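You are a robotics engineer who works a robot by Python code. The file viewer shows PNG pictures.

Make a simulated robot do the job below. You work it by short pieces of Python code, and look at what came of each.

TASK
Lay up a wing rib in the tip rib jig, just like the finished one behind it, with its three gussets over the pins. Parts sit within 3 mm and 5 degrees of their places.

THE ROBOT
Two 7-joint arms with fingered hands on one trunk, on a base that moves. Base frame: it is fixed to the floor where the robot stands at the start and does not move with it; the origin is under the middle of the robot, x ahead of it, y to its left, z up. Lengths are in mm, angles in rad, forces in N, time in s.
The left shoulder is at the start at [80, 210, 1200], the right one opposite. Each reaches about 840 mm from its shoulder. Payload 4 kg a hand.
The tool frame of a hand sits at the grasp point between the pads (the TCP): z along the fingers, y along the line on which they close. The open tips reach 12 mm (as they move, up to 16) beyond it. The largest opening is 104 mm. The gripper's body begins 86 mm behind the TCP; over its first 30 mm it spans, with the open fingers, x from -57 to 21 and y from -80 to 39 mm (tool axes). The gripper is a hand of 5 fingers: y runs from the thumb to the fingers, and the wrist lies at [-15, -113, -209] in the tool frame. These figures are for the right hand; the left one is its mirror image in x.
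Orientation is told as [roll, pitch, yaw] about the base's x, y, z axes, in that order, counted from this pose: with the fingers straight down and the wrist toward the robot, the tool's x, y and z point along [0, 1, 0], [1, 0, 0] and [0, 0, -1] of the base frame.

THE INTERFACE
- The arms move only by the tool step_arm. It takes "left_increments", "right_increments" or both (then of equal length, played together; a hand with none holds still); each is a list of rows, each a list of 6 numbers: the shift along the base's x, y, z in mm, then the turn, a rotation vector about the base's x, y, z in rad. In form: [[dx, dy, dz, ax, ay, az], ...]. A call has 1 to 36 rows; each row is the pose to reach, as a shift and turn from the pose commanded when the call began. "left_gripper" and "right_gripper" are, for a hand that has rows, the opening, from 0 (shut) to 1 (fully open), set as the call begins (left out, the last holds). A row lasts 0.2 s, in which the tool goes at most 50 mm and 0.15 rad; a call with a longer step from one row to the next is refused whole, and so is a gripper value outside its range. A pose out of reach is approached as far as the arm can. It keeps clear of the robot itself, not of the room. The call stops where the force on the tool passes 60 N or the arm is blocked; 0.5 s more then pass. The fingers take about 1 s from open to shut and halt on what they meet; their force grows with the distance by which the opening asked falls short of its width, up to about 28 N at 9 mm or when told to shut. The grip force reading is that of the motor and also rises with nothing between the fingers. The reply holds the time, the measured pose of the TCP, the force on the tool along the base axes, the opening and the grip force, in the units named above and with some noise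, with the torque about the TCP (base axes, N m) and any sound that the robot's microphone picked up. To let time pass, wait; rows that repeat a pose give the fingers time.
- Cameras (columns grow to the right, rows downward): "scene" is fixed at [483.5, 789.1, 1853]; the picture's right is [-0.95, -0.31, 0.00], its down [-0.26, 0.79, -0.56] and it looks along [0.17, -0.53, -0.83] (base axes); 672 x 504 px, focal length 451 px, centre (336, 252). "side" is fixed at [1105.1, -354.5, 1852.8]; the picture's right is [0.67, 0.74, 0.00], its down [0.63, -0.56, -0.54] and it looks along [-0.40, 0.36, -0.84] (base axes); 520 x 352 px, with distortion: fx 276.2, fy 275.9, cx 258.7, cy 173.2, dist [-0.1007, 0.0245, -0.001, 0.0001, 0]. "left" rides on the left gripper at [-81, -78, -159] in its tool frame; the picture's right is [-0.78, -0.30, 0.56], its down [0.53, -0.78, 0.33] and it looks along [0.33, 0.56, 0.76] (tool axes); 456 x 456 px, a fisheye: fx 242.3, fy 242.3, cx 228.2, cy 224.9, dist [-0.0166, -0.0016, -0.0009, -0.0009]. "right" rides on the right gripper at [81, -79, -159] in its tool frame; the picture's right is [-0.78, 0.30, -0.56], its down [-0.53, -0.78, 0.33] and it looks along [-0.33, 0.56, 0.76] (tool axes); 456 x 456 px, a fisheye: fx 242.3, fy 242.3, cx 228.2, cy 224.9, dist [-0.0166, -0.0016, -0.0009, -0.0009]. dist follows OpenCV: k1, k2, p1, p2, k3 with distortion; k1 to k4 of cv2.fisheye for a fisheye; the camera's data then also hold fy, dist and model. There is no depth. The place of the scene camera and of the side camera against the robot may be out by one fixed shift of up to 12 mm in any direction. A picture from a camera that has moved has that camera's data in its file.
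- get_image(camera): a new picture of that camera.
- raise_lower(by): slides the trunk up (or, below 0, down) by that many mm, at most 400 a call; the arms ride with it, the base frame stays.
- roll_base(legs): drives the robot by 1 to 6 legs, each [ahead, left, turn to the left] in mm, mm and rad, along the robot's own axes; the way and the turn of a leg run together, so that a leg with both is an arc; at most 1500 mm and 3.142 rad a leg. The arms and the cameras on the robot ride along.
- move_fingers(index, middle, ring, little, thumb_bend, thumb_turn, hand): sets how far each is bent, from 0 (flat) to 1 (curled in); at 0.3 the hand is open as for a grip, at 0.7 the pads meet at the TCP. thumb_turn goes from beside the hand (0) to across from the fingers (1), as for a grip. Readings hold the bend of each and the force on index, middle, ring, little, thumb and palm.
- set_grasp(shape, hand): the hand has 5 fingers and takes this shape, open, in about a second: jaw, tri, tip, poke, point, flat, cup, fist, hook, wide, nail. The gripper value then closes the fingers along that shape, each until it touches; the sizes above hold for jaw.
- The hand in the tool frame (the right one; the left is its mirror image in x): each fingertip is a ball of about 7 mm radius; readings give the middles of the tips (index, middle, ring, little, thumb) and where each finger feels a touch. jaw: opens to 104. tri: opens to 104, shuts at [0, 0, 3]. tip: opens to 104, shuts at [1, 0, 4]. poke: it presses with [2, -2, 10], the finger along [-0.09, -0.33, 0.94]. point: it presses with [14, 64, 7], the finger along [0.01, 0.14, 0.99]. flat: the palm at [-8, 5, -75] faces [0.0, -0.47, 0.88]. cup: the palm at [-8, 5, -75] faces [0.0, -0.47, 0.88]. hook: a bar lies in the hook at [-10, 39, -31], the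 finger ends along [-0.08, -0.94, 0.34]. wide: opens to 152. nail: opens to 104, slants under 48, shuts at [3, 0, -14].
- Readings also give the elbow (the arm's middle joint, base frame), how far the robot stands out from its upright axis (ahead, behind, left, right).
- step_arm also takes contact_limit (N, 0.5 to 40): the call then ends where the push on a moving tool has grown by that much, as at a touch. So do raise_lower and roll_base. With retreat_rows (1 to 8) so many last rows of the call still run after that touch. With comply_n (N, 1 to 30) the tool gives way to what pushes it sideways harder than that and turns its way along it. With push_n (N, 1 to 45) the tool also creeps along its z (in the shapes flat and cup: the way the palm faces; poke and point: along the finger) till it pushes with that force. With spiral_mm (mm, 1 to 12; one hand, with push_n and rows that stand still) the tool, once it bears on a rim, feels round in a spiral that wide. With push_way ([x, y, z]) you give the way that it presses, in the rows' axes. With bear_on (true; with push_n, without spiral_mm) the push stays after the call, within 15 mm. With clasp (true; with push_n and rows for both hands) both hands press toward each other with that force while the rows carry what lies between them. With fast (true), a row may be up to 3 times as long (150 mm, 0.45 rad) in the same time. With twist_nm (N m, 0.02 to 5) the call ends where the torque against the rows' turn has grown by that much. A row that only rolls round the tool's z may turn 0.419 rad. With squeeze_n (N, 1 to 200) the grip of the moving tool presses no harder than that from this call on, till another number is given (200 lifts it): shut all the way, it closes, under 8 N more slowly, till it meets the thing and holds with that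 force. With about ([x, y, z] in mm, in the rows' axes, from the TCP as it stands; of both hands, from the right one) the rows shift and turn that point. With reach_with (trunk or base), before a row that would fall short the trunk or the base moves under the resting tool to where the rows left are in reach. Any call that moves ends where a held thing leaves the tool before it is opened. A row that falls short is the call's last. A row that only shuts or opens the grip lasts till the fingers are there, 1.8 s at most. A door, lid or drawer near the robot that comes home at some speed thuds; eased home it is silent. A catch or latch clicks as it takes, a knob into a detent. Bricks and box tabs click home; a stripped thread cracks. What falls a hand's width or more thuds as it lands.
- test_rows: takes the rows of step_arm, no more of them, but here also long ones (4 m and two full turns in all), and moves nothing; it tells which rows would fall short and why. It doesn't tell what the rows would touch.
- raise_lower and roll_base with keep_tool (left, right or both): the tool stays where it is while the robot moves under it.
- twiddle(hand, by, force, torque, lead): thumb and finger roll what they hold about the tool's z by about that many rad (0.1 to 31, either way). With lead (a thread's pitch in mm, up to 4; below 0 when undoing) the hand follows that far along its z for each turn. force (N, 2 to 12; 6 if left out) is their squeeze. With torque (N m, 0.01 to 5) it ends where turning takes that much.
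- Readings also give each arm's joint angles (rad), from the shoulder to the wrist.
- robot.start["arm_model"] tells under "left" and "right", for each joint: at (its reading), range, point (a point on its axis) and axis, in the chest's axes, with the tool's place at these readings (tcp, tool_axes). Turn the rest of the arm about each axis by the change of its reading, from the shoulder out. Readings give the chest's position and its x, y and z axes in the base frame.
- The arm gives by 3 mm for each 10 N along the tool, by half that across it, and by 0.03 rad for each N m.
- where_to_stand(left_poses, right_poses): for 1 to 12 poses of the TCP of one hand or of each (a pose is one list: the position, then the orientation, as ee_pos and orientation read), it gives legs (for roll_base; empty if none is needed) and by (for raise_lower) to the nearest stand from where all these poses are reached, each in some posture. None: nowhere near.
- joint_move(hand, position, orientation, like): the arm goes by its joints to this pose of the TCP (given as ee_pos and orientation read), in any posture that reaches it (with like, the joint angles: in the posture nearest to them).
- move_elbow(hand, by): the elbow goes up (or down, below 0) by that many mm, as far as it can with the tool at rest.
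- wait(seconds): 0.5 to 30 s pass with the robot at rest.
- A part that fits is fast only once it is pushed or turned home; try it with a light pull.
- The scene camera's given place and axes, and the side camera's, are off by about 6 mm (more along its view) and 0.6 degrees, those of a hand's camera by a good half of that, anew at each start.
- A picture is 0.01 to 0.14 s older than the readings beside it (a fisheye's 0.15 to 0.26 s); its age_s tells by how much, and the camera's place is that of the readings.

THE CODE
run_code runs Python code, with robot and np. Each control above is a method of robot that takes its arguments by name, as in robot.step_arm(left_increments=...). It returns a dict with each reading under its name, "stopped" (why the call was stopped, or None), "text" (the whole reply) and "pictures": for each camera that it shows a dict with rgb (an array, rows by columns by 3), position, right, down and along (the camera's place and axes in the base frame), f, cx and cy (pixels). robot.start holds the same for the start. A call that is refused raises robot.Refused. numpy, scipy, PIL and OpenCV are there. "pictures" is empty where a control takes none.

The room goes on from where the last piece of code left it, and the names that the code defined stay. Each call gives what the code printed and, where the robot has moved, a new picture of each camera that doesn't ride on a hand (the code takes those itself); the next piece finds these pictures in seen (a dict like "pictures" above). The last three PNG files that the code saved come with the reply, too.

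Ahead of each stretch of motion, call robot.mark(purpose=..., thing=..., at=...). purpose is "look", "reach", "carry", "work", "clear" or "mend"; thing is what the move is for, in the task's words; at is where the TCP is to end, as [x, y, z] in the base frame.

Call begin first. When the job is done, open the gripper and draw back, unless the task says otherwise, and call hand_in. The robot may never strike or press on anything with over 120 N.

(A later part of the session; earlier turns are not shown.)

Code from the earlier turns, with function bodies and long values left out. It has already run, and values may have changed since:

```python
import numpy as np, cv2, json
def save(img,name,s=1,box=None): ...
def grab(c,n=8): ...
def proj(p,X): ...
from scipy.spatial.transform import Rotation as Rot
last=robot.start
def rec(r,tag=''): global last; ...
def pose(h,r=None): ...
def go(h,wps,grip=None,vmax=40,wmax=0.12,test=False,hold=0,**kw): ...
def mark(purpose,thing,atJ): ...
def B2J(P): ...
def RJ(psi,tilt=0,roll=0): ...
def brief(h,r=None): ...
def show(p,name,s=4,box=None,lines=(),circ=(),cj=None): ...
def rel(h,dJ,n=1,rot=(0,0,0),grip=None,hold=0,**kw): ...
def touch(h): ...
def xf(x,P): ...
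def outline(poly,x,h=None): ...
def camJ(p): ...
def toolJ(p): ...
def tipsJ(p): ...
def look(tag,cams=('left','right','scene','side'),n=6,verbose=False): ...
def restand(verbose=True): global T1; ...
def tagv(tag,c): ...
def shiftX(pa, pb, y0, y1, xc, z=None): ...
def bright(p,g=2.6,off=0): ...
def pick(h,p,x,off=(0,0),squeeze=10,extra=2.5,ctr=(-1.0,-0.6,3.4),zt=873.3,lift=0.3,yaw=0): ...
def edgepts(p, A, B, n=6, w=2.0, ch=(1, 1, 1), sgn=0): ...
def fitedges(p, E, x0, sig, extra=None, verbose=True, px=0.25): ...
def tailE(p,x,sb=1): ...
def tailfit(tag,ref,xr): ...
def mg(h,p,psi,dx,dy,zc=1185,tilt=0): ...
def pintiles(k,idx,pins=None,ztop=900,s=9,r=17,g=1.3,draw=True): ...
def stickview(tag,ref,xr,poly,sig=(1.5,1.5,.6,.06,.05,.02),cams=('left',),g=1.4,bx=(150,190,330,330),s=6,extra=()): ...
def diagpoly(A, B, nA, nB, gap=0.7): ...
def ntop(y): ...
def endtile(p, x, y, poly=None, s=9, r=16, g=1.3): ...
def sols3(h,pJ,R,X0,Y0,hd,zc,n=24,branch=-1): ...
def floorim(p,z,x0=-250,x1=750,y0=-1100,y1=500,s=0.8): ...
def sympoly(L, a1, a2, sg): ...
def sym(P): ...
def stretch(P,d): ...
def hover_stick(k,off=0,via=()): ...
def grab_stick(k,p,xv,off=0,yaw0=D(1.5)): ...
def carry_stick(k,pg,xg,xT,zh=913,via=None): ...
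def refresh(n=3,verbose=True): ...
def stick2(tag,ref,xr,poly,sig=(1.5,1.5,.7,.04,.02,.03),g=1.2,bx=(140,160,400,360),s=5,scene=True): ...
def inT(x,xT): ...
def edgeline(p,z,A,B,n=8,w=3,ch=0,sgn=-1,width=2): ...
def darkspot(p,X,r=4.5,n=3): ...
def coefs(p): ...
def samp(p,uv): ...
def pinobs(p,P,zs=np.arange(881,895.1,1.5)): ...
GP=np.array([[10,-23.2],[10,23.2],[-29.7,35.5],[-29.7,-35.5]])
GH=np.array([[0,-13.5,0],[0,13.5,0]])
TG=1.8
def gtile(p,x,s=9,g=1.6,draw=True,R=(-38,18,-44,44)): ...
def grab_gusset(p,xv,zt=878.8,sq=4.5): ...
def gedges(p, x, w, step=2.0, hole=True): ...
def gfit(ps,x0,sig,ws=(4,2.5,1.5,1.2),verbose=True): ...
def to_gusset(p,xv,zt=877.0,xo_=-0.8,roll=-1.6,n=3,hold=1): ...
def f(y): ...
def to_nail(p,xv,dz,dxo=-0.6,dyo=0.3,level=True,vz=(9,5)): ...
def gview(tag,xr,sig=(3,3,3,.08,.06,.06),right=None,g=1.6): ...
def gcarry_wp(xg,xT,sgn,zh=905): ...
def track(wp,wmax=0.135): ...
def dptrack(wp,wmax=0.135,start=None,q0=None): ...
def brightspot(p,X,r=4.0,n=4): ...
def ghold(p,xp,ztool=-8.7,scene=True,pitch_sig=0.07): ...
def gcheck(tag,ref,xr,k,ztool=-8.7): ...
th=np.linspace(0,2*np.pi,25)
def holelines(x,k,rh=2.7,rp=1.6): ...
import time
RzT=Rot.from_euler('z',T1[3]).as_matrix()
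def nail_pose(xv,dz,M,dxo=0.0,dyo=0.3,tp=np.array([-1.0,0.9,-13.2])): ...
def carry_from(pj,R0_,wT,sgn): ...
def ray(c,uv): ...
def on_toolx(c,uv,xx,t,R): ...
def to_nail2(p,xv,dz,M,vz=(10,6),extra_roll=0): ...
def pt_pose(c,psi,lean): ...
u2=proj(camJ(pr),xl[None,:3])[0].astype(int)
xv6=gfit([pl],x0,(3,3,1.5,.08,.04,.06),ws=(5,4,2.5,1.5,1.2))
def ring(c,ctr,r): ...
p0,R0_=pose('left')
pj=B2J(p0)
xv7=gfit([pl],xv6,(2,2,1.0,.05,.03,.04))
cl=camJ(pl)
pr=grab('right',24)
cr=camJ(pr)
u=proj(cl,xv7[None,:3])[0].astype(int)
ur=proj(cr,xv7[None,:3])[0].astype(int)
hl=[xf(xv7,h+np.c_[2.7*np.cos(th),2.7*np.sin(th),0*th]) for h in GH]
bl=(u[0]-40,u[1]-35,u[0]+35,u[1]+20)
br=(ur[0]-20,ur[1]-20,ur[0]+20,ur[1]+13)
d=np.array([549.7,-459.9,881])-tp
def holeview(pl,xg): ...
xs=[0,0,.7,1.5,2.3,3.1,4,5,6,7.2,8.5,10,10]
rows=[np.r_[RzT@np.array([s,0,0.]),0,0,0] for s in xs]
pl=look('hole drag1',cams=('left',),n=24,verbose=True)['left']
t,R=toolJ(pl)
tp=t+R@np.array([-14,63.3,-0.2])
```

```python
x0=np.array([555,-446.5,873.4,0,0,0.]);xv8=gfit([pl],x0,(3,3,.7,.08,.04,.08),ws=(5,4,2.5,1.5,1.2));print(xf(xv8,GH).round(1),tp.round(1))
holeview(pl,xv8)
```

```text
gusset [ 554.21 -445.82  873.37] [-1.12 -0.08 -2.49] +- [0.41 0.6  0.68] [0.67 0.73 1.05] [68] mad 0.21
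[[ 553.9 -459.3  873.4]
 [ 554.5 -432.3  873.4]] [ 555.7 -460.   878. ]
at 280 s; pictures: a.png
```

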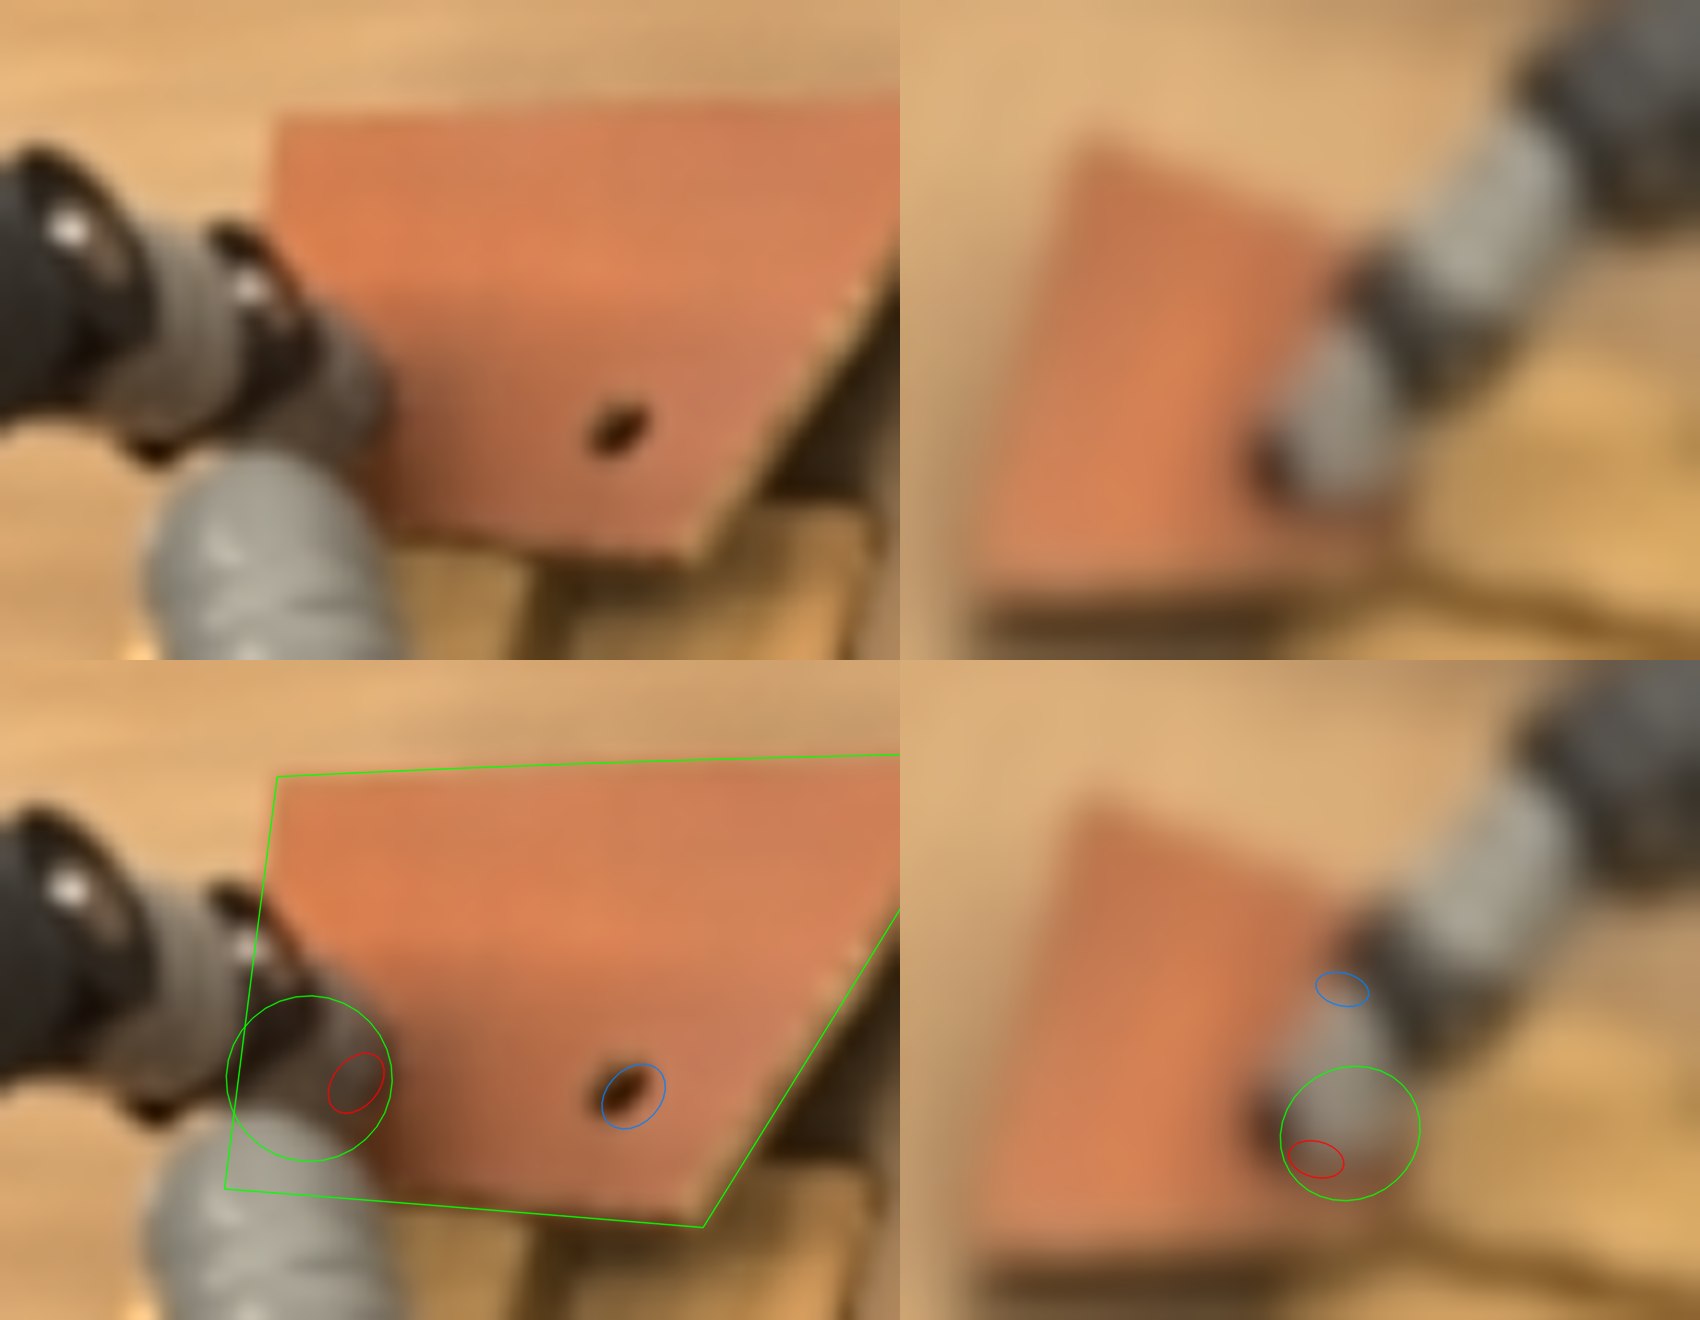

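```python
xs=[1,2.2,3.4,4.6,5.8,7,7]
rows=[np.r_[RzT@np.array([s,0.05*s,0.]),0,0,0] for s in xs]
r=rec(robot.step_arm(left_increments=np.round(rows,3).tolist(),push_n=3));brief('left');print(touch('left'));time.sleep(0.3)
pl=look('hole drag2',cams=('left',),n=24,verbose=True)['left'];t,R=toolJ(pl);tp=t+R@np.array([-14,63.3,-0.2]);print(tp.round(2))
x0=xv8.copy();x0[0]+=4;xv9=gfit([pl],x0,(3,3,.7,.08,.04,.08),ws=(5,4,2.5,1.5,1.2));print(xf(xv9,GH).round(1))
holeview(pl,xv9)
```

```text
left t 281.3 J [ 618.7 -429.1  878.4] ori [   0.17   -2.18 -139.9 ] F [-0.4, -1.1, 4.0] open 96.2 grip 0.0 stop None
   q [-0.016, 1.356, -1.644, 0.784, 2.159, -1.443, -1.744] elbowJ [ 535. -133. 1144.] chest [245.1, -320.4, 1204.9]
   tips [[-13.6, 59.3, -0.5], [10.2, -6.3, -56.9], [24.7, -8.5, -63.0], [36.4, -10.2, -67.2], [-18.2, 31.5, -26.9]] ff [4.5, 0.1, 0.0, 0.0, 0.0, 0.1]
['left_ft_torque: [-0.17, 0.2, -0.02]', 'left_touch: [[-12.6, 63.8, 6.2], -, -, -, -]'] []
None
left hole drag2 pegs 8 pts 68 mad 0.12 [-0.36  1.74 -0.37] [-1.1 -0.5 -1.2] 0.12
[ 564.5  -460.35  880.51]
gusset [ 559.69 -444.71  873.38] [-1.76 -0.6   0.44] +- [0.42 0.58 0.67] [0.58 0.7  1.11] [76] mad 0.21
[[ 559.3 -458.2  873.5]
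 [ 560.1 -431.2  873.2]]
at 281 s; pictures: scene, side, a.png
```

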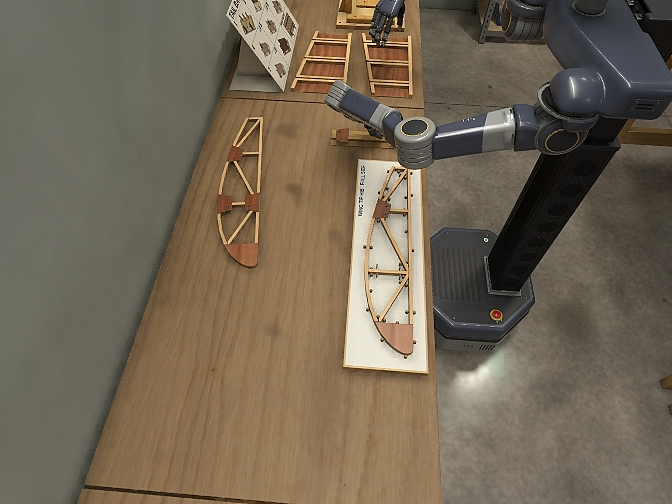

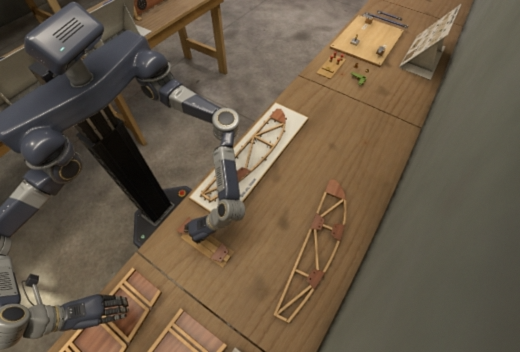

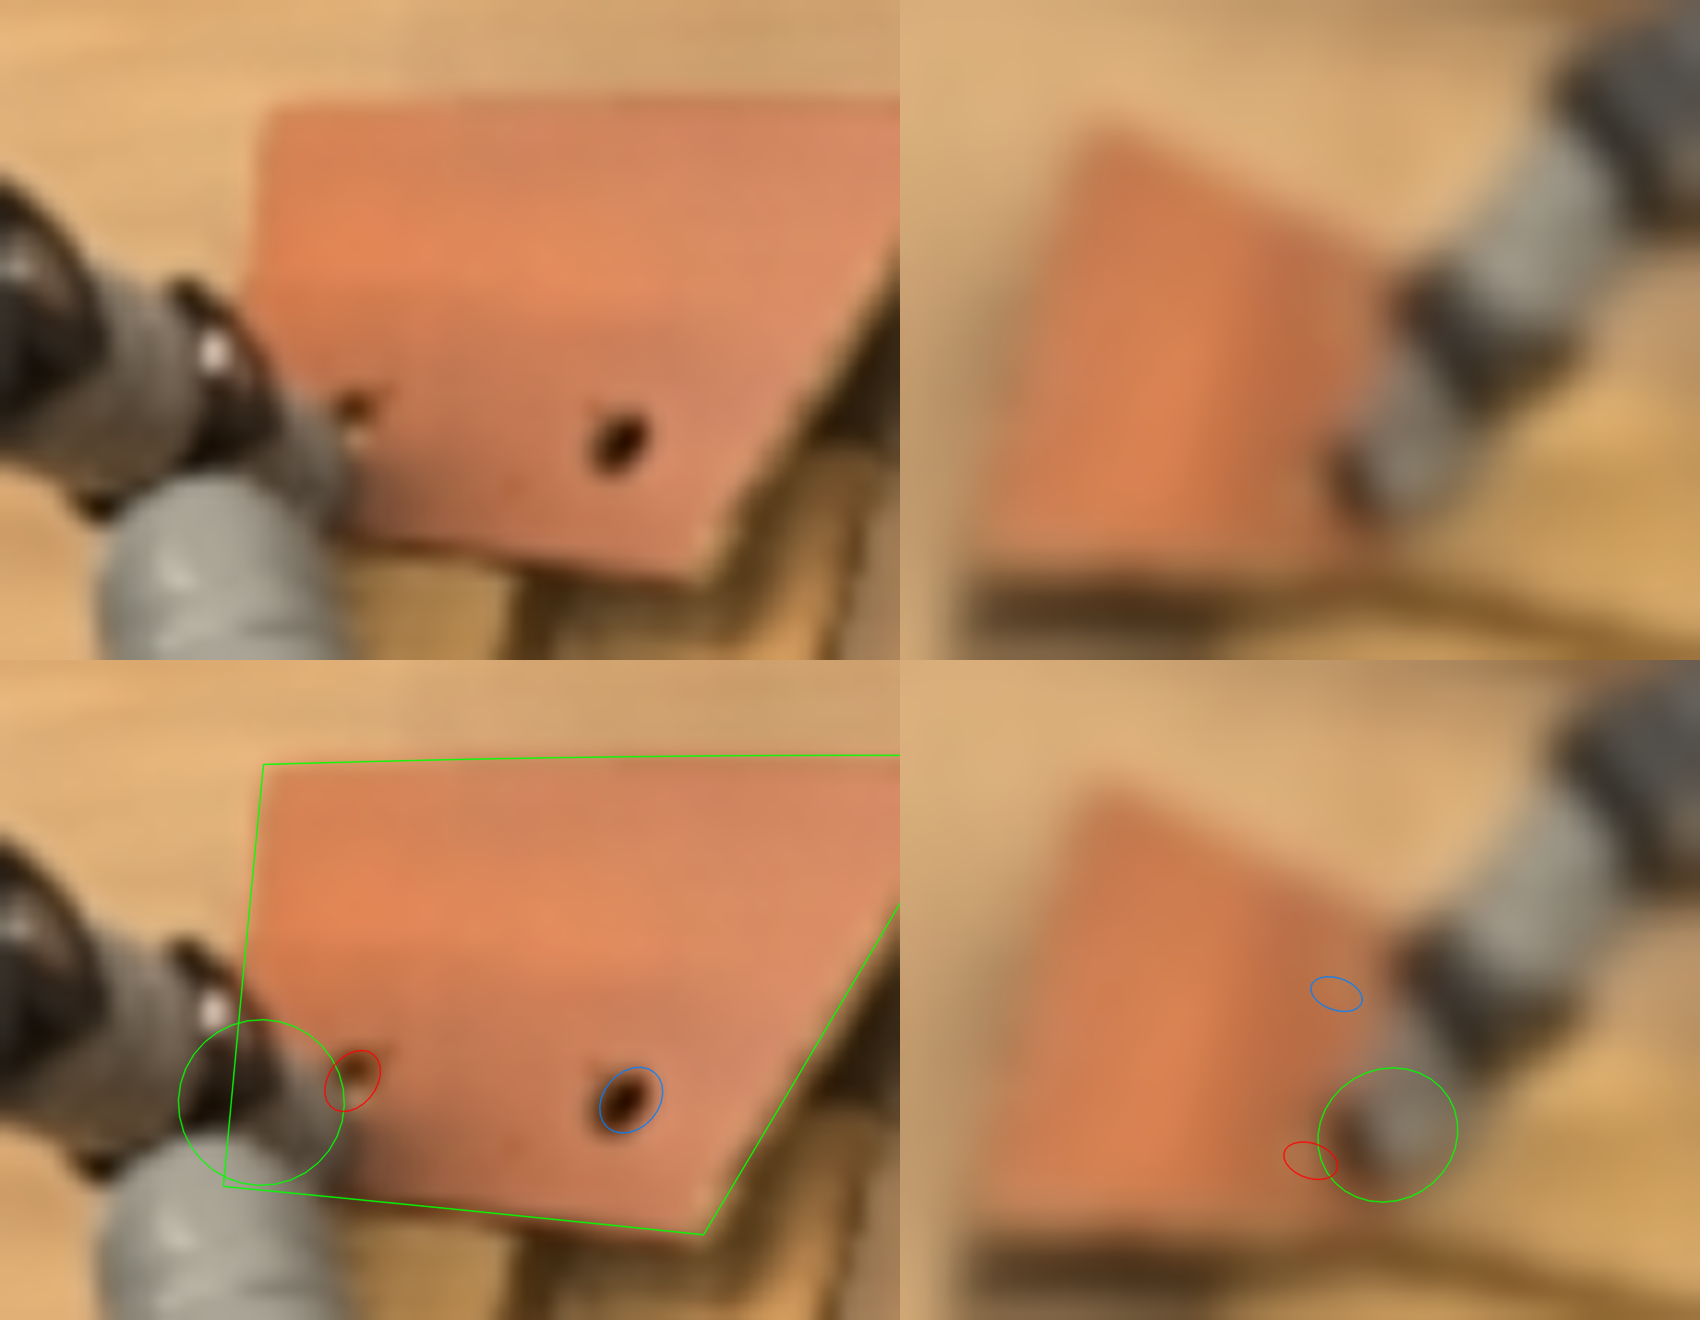

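```python
p0,R0_=pose('left');pj=B2J(p0);Rj=RzT.T@R0_
TIP=np.array([-14,63.3,-0.2]);tipk=pj+Rj@TIP;print(tipk.round(1),(tipk-tp).round(1))
for psi in (-140,-130,-120,-110,-100):
    R=RJ(psi,0,-17);a=tipk+[-3,1,-1]-RzT.T@R@TIP;b=a+[36,0,0]
    s1=sols3('left',a,R,160,-360,0,1205);s2=sols3('left',b,R,160,-360,0,1205)
    pts=np.array(last['left_fingertips'])@(RzT.T@R).T+a
    print(psi,a.round(0),None if s1 is None else (round(s1[2],2)),None if s2 is None else (s2[0].round(2),round(s2[2],2)),pts[[1,4]].round(0).tolist())
# thumb knuckle of the pointing shape from the two hand cameras
cl=camJ(pl);t,R=toolJ(pl)
save(np.hstack([show(bright(pl,1.5),None,4,box=(100,130,310,330)),show(bright(grab('right',16),1.8),None,8,box=(u2[0]-25,max(0,u2[1]-70),u2[0]+85,max(0,u2[1]-70)+100))]),'a.png')
```

```text
[ 561.3 -459.1  880.9] [-3.2  1.3  0.4]
-140 [ 614. -430.  861.] 0.39 None [[638.0, -423.0, 914.0], [585.0, -430.0, 896.0]]
-130 [ 608. -421.  861.] 0.55 (array([-0.04,  1.21, -1.41,  0.45,  2.19, -1.58, -1.89]), np.float64(0.41)) [[630.0, -410.0, 914.0], [580.0, -426.0, 896.0]]
-120 [ 601. -413.  861.] 0.65 (array([ 0.16,  1.19, -1.53,  0.76,  2.25, -1.35, -1.71]), np.float64(0.62)) [[621.0, -398.0, 914.0], [574.0, -423.0, 896.0]]
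-110 [ 592. -406.  861.] 0.84 (array([ 0.32,  1.06, -1.39,  1.01,  1.99, -1.23, -1.48]), np.float64(0.78)) [[610.0, -388.0, 914.0], [567.0, -421.0, 896.0]]
-100 [ 583. -401.  861.] 0.99 (array([ 0.47,  1.03, -1.49,  1.22,  1.94, -1.04, -1.3 ]), np.float64(0.93)) [[597.0, -380.0, 914.0], [561.0, -420.0, 896.0]]
at 281 s; pictures: a.png
```

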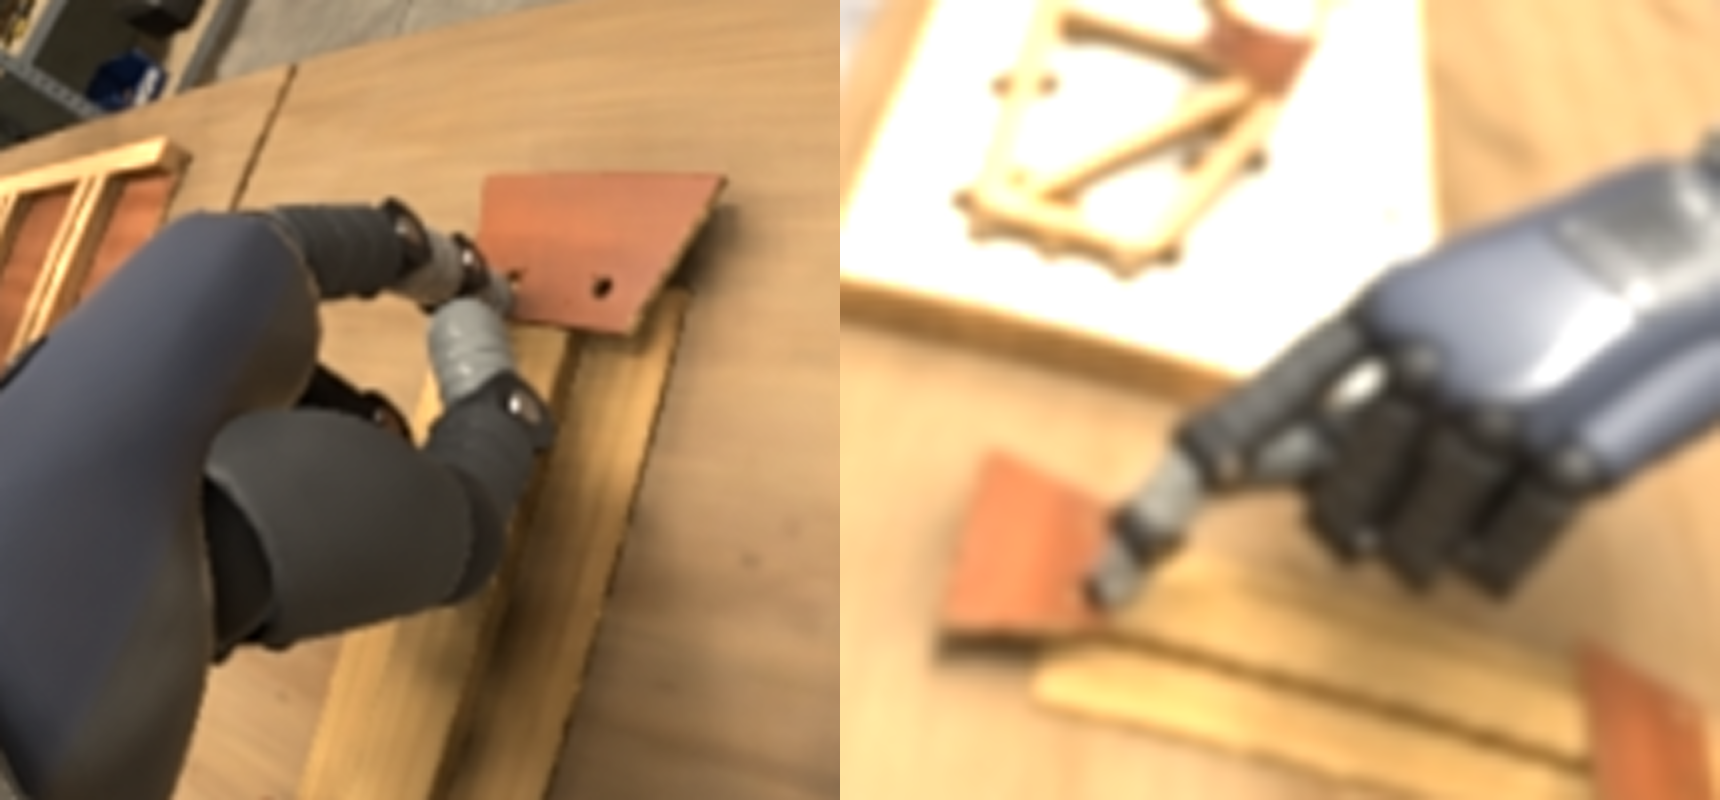

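```python
Rn=RJ(-127,0,-17);rv=Rot.from_matrix(Rn@R0_.T).as_rotvec();ab=R0_@TIP
sh=RzT@np.array([-4.0,1.5,0]);rows=[np.r_[sh*.5,0,0,0],np.r_[sh,rv*.04]]
for s in (.15,.3,.45,.6,.75,.9,1,1): rows.append(np.r_[sh+[0,0,-1.0*s],rv*s])
r=rec(robot.step_arm(left_increments=np.round(rows,4).tolist(),about=ab.round(2).tolist(),push_n=2.5));brief('left');print(touch('left'));time.sleep(0.3)
pl=look('hole lean',cams=('left',),n=24,verbose=True)['left'];t,R=toolJ(pl);tp=t+R@TIP;print(tp.round(2))
xv10=gfit([pl],xv9,(3,3,.7,.15,.04,.08),ws=(5,4,2.5,1.5,1.2));print(xf(xv10,GH).round(1))
holeview(pl,xv10)
```

```text
left t 283.8 J [ 606.9 -416.2  862.4] ori [   0.    -16.67 -126.78] F [-0.4, 0.1, 1.5] open 0.0 grip 0.2 stop None
   q [0.166, 1.197, -1.562, 0.859, 2.236, -1.367, -1.716] elbowJ [ 507.  -80. 1095.] chest [245.5, -319.9, 1204.9]
   tips [[-14.2, 64.1, 1.4], [10.2, -6.3, -56.9], [24.7, -8.5, -63.0], [36.4, -10.2, -67.2], [-18.2, 31.5, -26.9]] ff [1.0, 0.1, 0.0, 0.0, 0.0, 0.1]
['left_ft_torque: [-0.07, 0.04, 0.01]', 'left_touch: [[-14.4, 61.4, 5.0], -, -, -, -]'] []
None
left hole lean pegs 7 pts 59 mad 0.17 [0.36 0.59 0.49] [-1.3 -0.9 -2.1] 0.27
[ 561.25 -457.87  879.84]
gusset [ 559.16 -443.49  873.31] [-1.75  0.25  2.78] +- [0.51 0.92 0.64] [0.66 0.57 1.12] [61] mad 0.19
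[[ 558.7 -457.   873.3]
 [ 559.6 -430.   873.4]]
at 284 s; pictures: scene, side, a.png
```

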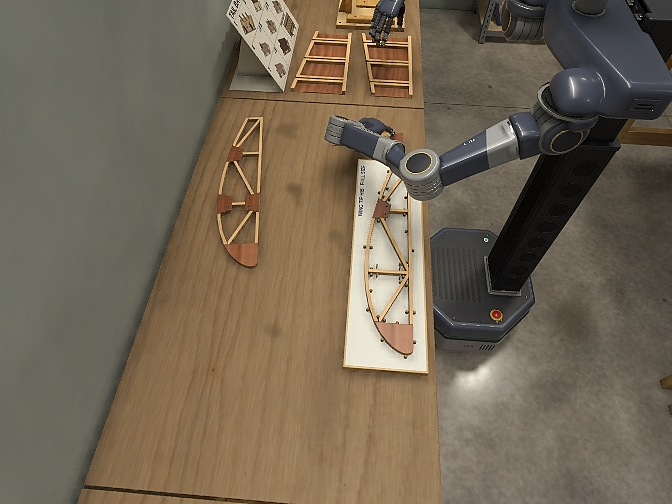

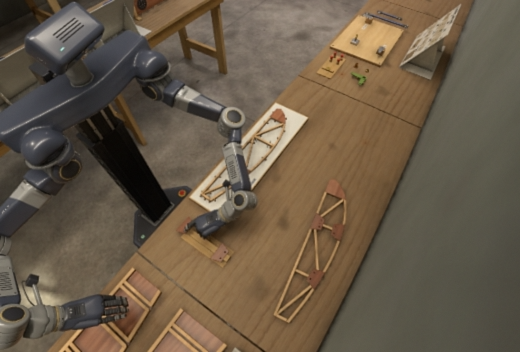

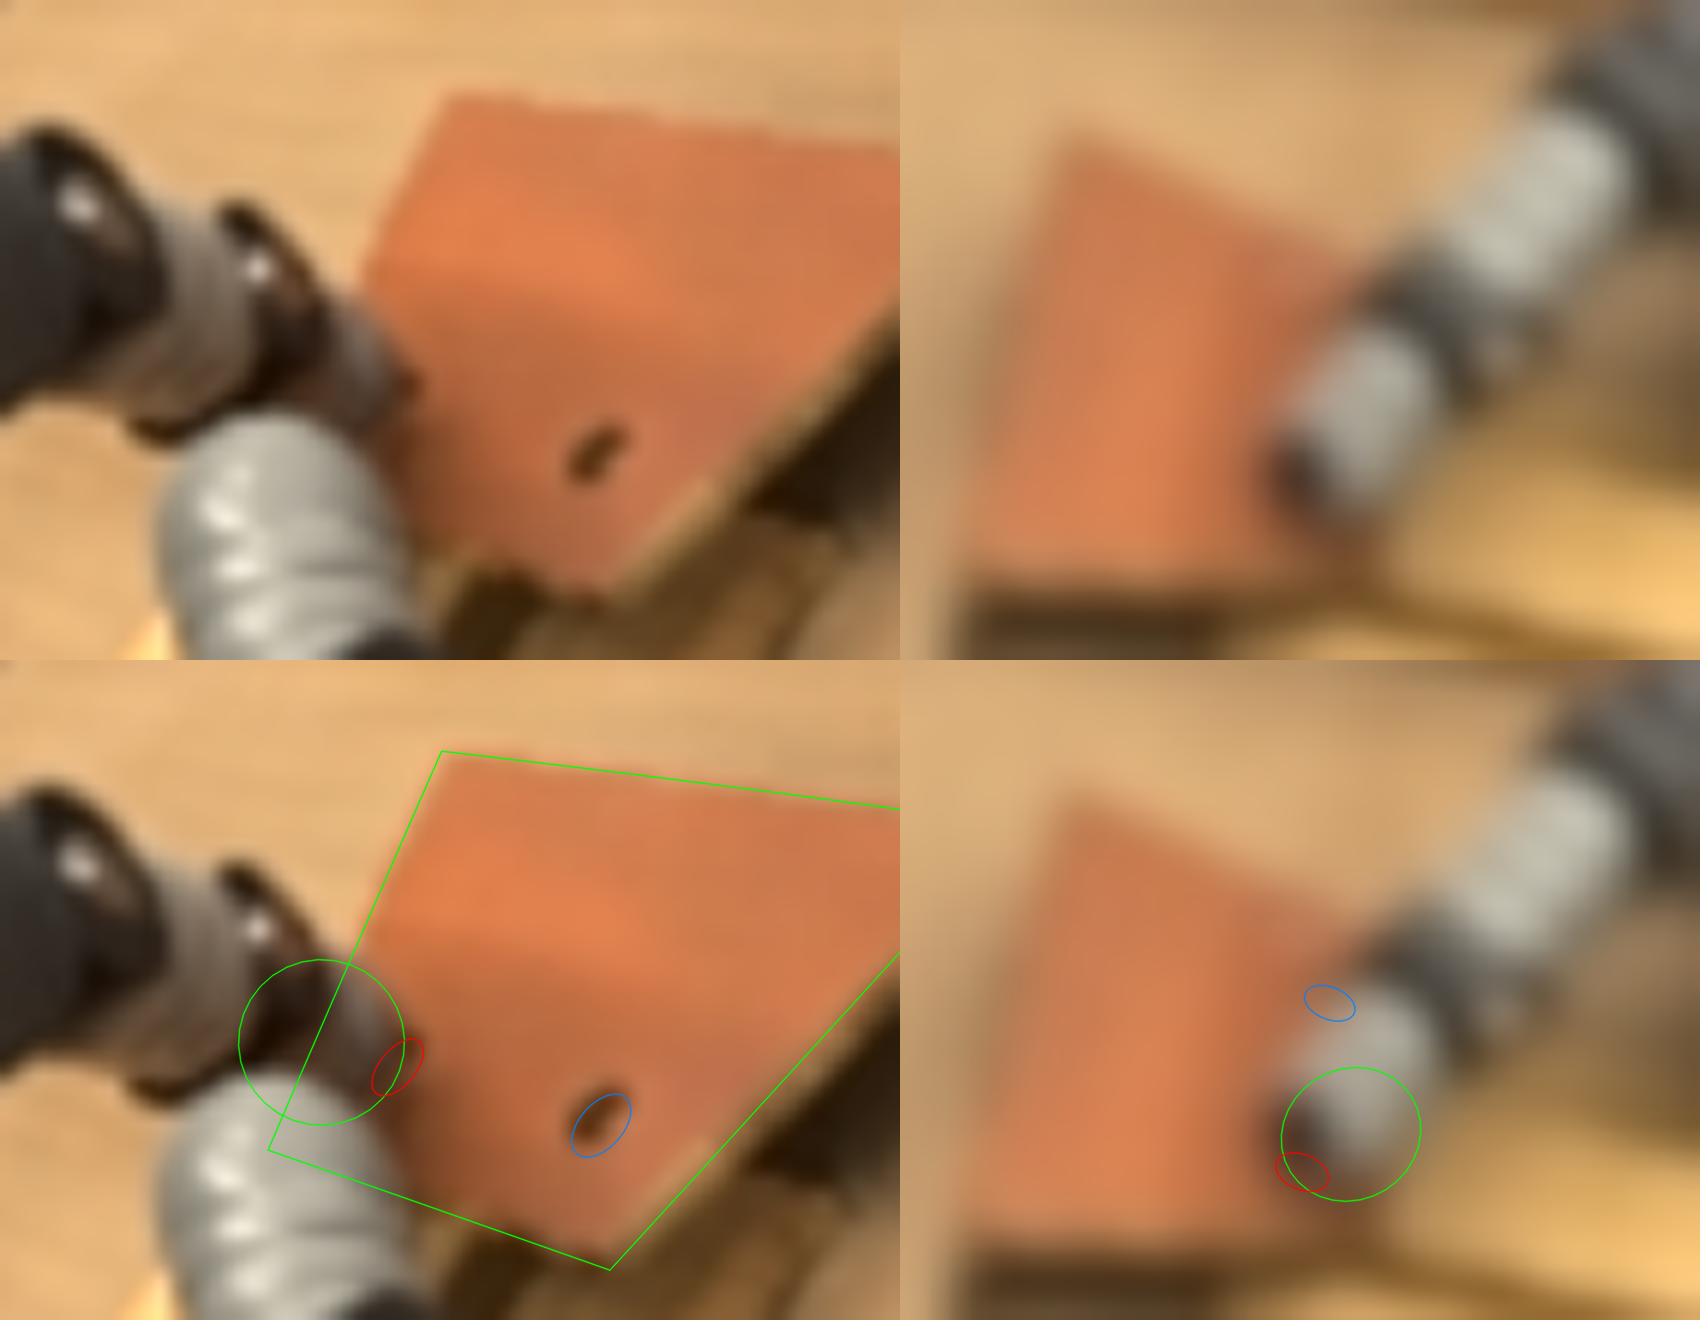

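```python
xs=[0,.6,1.6,3,4.5,6,6]
rows=[np.r_[RzT@np.array([s,-0.05*s,0.]),0,0,0] for s in xs]
r=rec(robot.step_arm(left_increments=np.round(rows,3).tolist(),push_n=3));brief('left');print(touch('left'));time.sleep(0.3)
pl=look('pad drag1',cams=('left',),n=24,verbose=True)['left'];t,R=toolJ(pl);tp=t+R@TIP;print(tp.round(2))
x0=xv10.copy();x0[0]+=3;xv11=gfit([pl],x0,(3,3,.7,.15,.04,.08),ws=(5,4,2.5,1.5,1.2));print(xf(xv11,GH).round(1))
holeview(pl,xv11)
```

```text
left t 285.7 J [ 612.3 -419.3  860.6] ori [  -0.11  -17.02 -127.01] F [-2.0, -0.4, 3.2] open 0.0 grip 0.0 stop None
   q [0.141, 1.196, -1.548, 0.81, 2.241, -1.388, -1.738] elbowJ [ 512.  -88. 1096.] chest [245.0, -319.9, 1204.9]
   tips [[-14.2, 64.1, 1.4], [10.2, -6.3, -56.9], [24.7, -8.5, -63.0], [36.4, -10.2, -67.2], [-18.2, 31.5, -26.9]] ff [4.0, 0.1, 0.1, 0.0, 0.1, 0.1]
['left_ft_torque: [-0.21, 0.16, -0.07]', 'left_touch: [[-13.7, 62.2, 4.9], -, -, -, -]'] []
None
left pad drag1 pegs 7 pts 59 mad 0.09 [0.26 1.7  0.08] [-1.4 -0.5 -1.6] 0.25
[ 565.77 -459.76  878.95]
gusset [ 559.39 -444.03  873.48] [-1.12 -1.4  -0.01] +- [0.51 0.91 0.63] [0.66 0.54 1.02] [68] mad 0.19
[[ 559.1 -457.5  873.8]
 [ 559.6 -430.5  873.1]]
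at 286 s; pictures: scene, side, a.png
```

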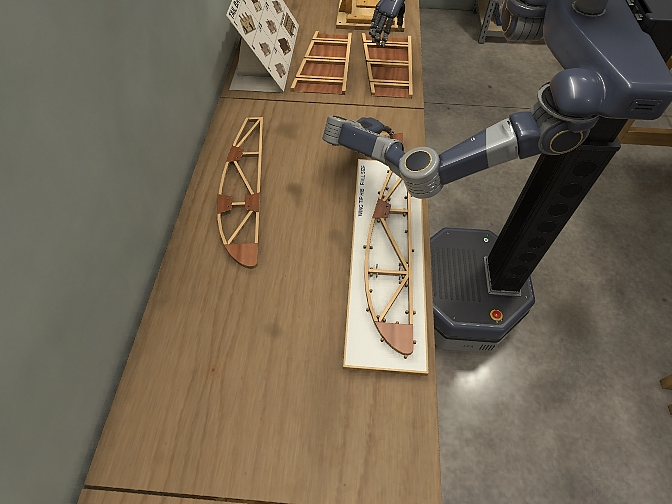

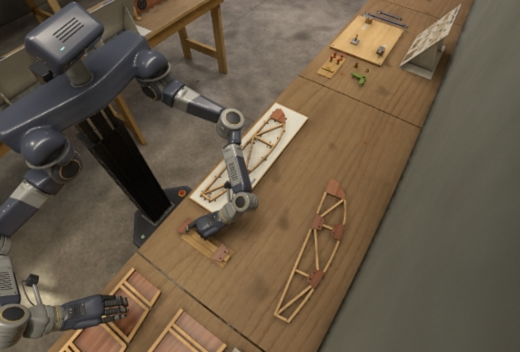

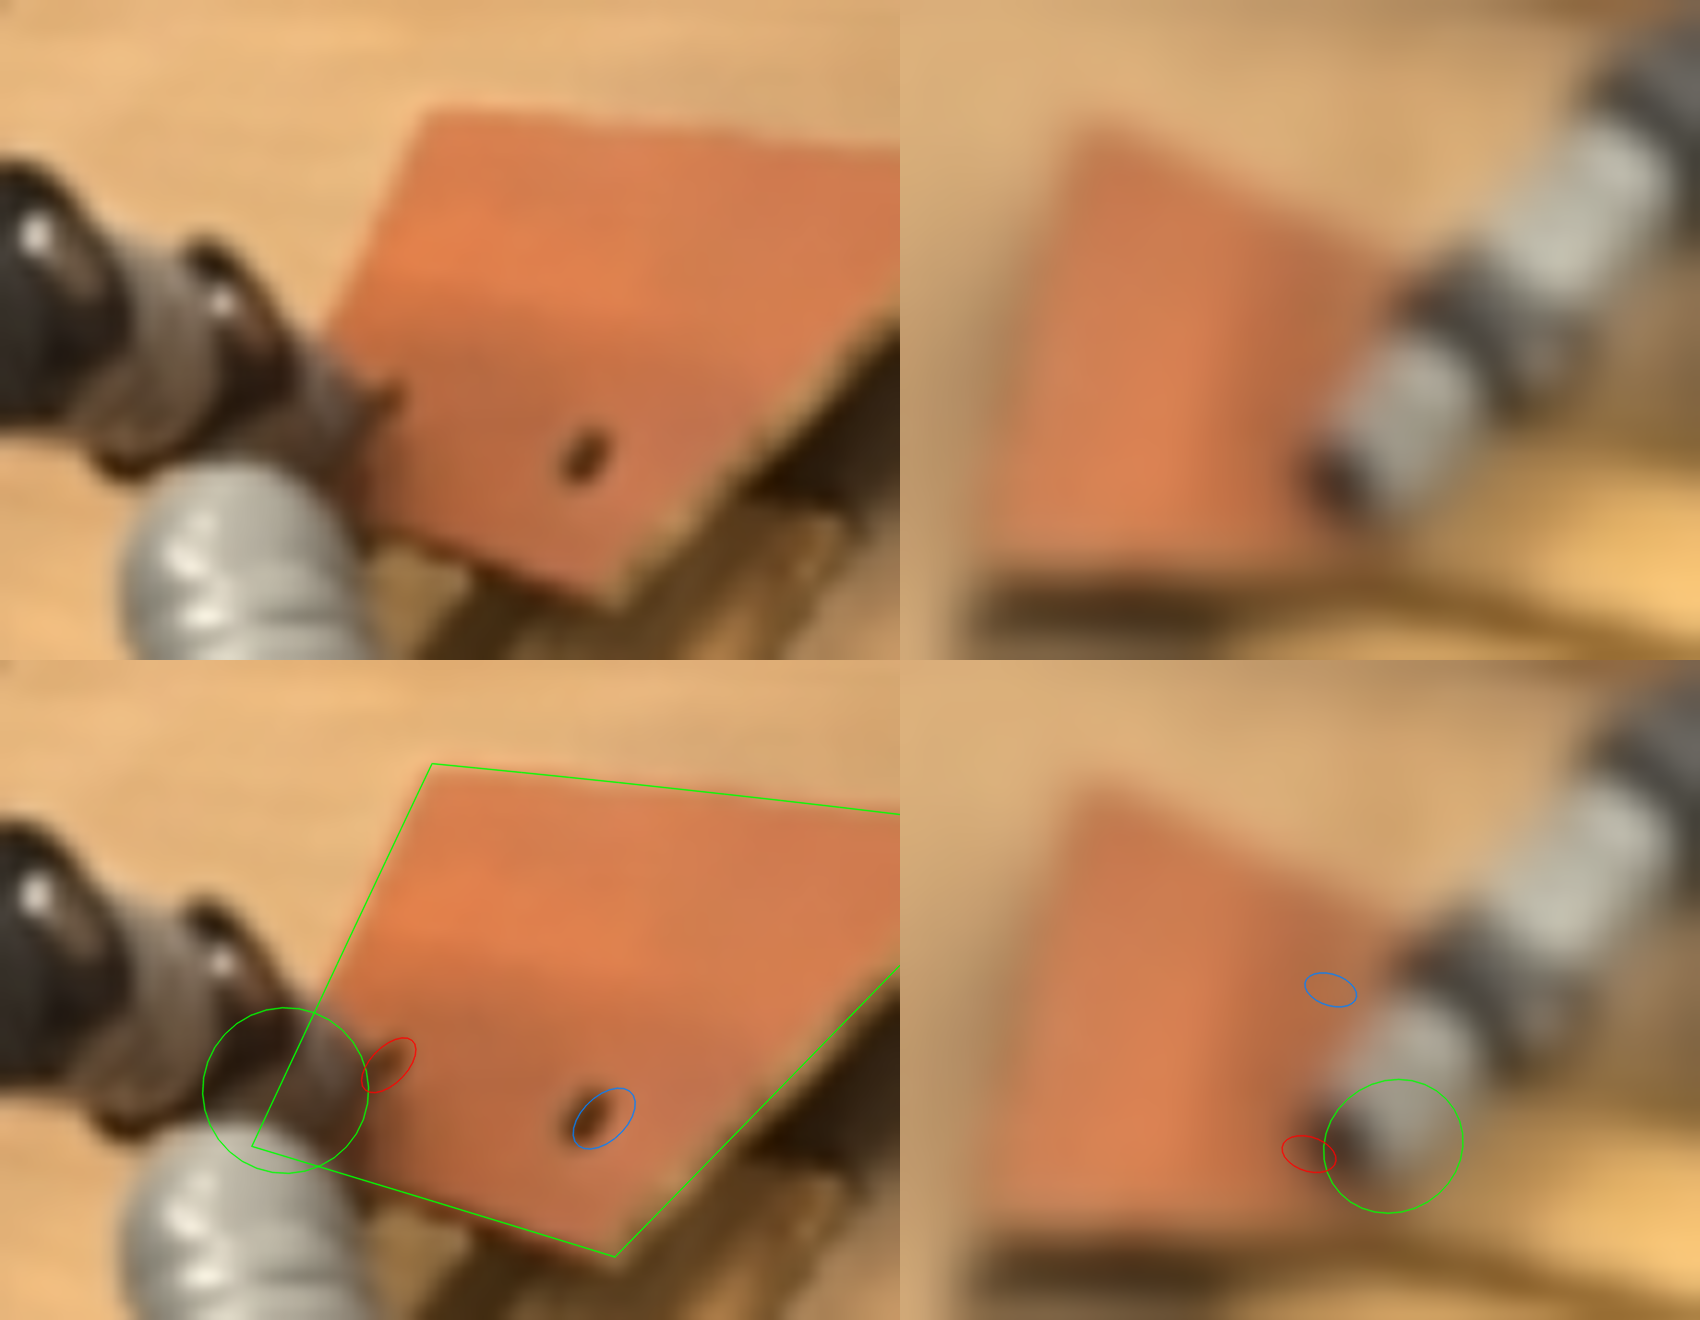

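```python
rows=[np.r_[RzT@np.array(d),0,0,0] for d in ([-1,.2,1.4],[-2.5,.7,2.2],[-5,1.6,2.2],[-7.7,2.3,1.8],[-7.7,2.3,0.6])]
r=rec(robot.step_arm(left_increments=np.round(rows,3).tolist()))
rel('left',(0,0,0),n=3,push_n=3);brief('left');print(touch('left'));time.sleep(0.3)
pl=look('hole again',cams=('left',),n=24,verbose=True)['left'];t,R=toolJ(pl);tp=t+R@TIP;print(tp.round(2))
xv12=gfit([pl],xv11,(3,3,.7,.15,.04,.15),ws=(5,4,2.5,1.5,1.2));print(xf(xv12,GH).round(1))
holeview(pl,xv12)
```

```text
left t 288.2 J [ 604.2 -416.3  860.8] ori [  -0.11  -16.84 -126.78] F [-0.4, -1.5, 3.4] open 95.9 grip 0.0 stop None
   q [0.175, 1.187, -1.553, 0.869, 2.225, -1.367, -1.712] elbowJ [ 510.  -78. 1092.] chest [245.1, -320.1, 1204.9]
   tips [[-14.0, 62.0, -0.3], [10.2, -6.3, -56.9], [24.7, -8.5, -63.0], [36.4, -10.2, -67.2], [-18.2, 31.5, -26.9]] ff [3.9, 0.0, 0.0, 0.0, 0.0, 0.0]
['left_mean force: [0.43, -0.24, 3.32]', 'left_ft_torque: [-0.21, 0.1, 0.02]', 'left_touch: [[-12.8, 60.0, 3.6], -, -, -, -]'] []
None
left hole again pegs 7 pts 60 mad 0.19 [0.22 1.17 0.48] [-1.1 -0.7 -1.2] 0.24
[ 558.77 -457.7   878.56]
gusset [ 558.92 -442.88  873.45] [-0.9  -1.72 -1.11] +- [0.57 1.05 0.67] [0.69 0.59 1.53] [52] mad 0.16
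[[ 558.7 -456.4  873.9]
 [ 559.1 -429.4  873. ]]
at 288 s; pictures: scene, side, a.png
```

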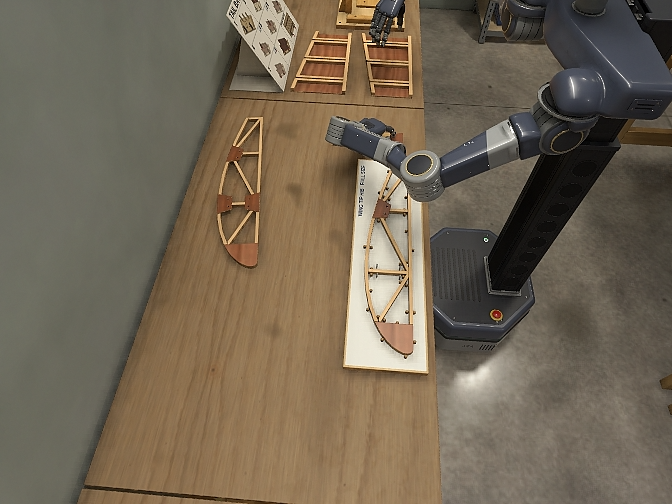

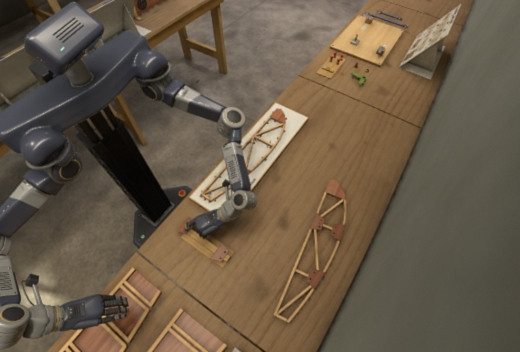

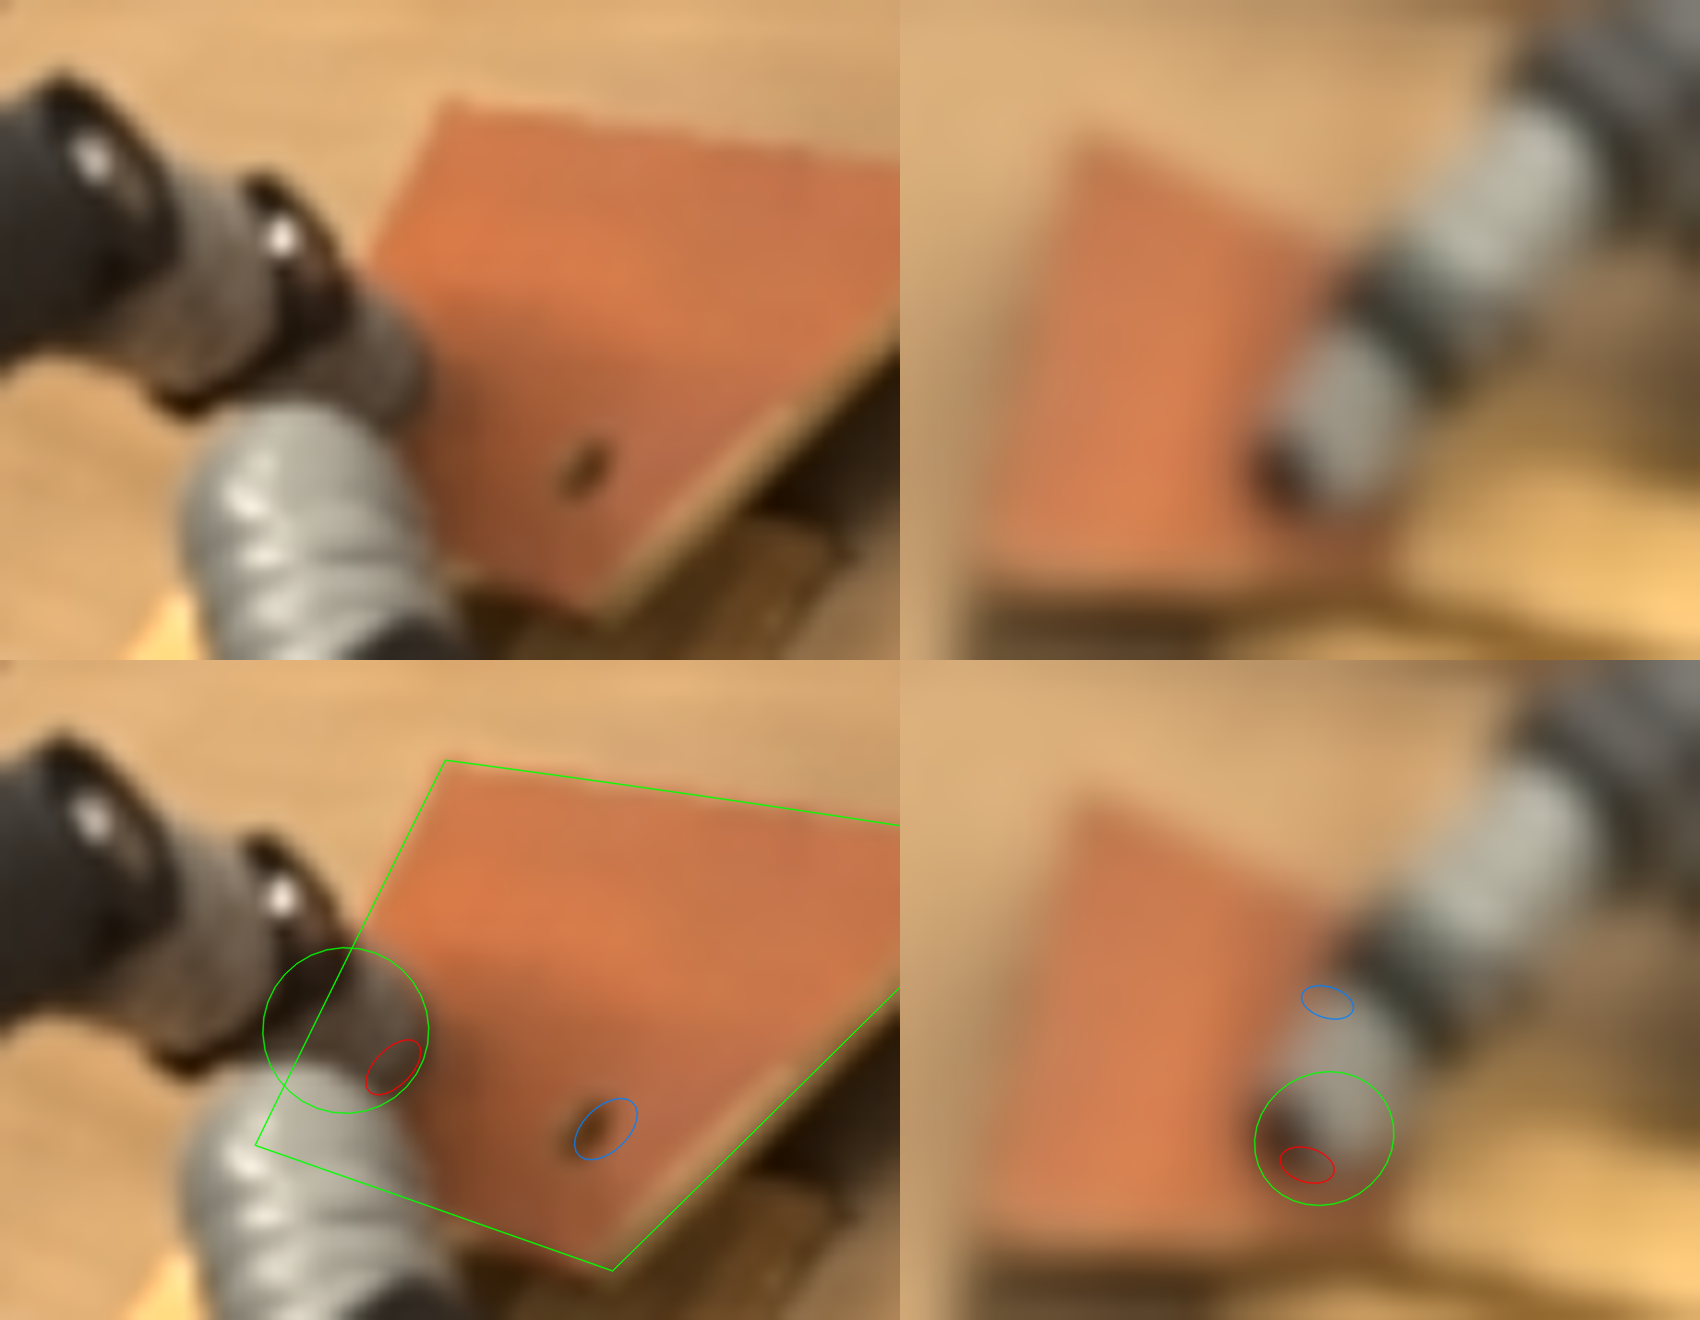

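```python
xs=[.8,1.7,2.7,3.7,4.8,5.9,7,7]
rows=[np.r_[RzT@np.array([s,0.03*s,-0.04*s]),0,0,0] for s in xs]
r=rec(robot.step_arm(left_increments=np.round(rows,3).tolist()));brief('left');print(touch('left'));time.sleep(0.3)
pl=look('pad drag2',cams=('left',),n=24,verbose=True)['left'];t,R=toolJ(pl);tp=t+R@TIP;print(tp.round(2))
x0=xv12.copy();x0[0]+=3;x0[4:]=0;xv13=gfit([pl],x0,(3,3,.7,.15,.04,.08),ws=(5,4,2.5,1.5,1.2));print(xf(xv13,GH).round(1))
holeview(pl,xv13)
```

```text
left t 290.0 J [ 611.3 -415.4  860.2] ori [  -0.06  -16.9  -127.06] F [-1.8, 0.2, 3.3] open 0.1 grip 0.1 stop None
   q [0.152, 1.19, -1.541, 0.824, 2.229, -1.389, -1.733] elbowJ [ 514.  -87. 1094.] chest [244.9, -320.0, 1204.9]
   tips [[-13.2, 62.6, -0.2], [10.2, -6.3, -56.9], [24.7, -8.5, -63.0], [36.4, -10.2, -67.2], [-18.2, 31.5, -26.9]] ff [4.5, 0.0, 0.1, 0.1, 0.0, 0.1]
['left_ft_torque: [-0.2, 0.14, -0.03]', 'left_touch: [[-12.0, 60.6, 4.6], -, -, -, -]'] []
None
left pad drag2 pegs 7 pts 58 mad 0.13 [ 0.51  0.25 -0.37] [-0.9 -0.2 -1.2] 0.26
[ 563.61 -456.72  878.84]
gusset [ 562.29 -443.46  873.58] [-1.07 -1.68 -0.87] +- [0.47 0.93 0.64] [0.65 0.56 1.01] [56] mad 0.18
[[ 562.  -456.9  874. ]
 [ 562.5 -430.   873.2]]
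at 290 s; pictures: scene, side, a.png
```

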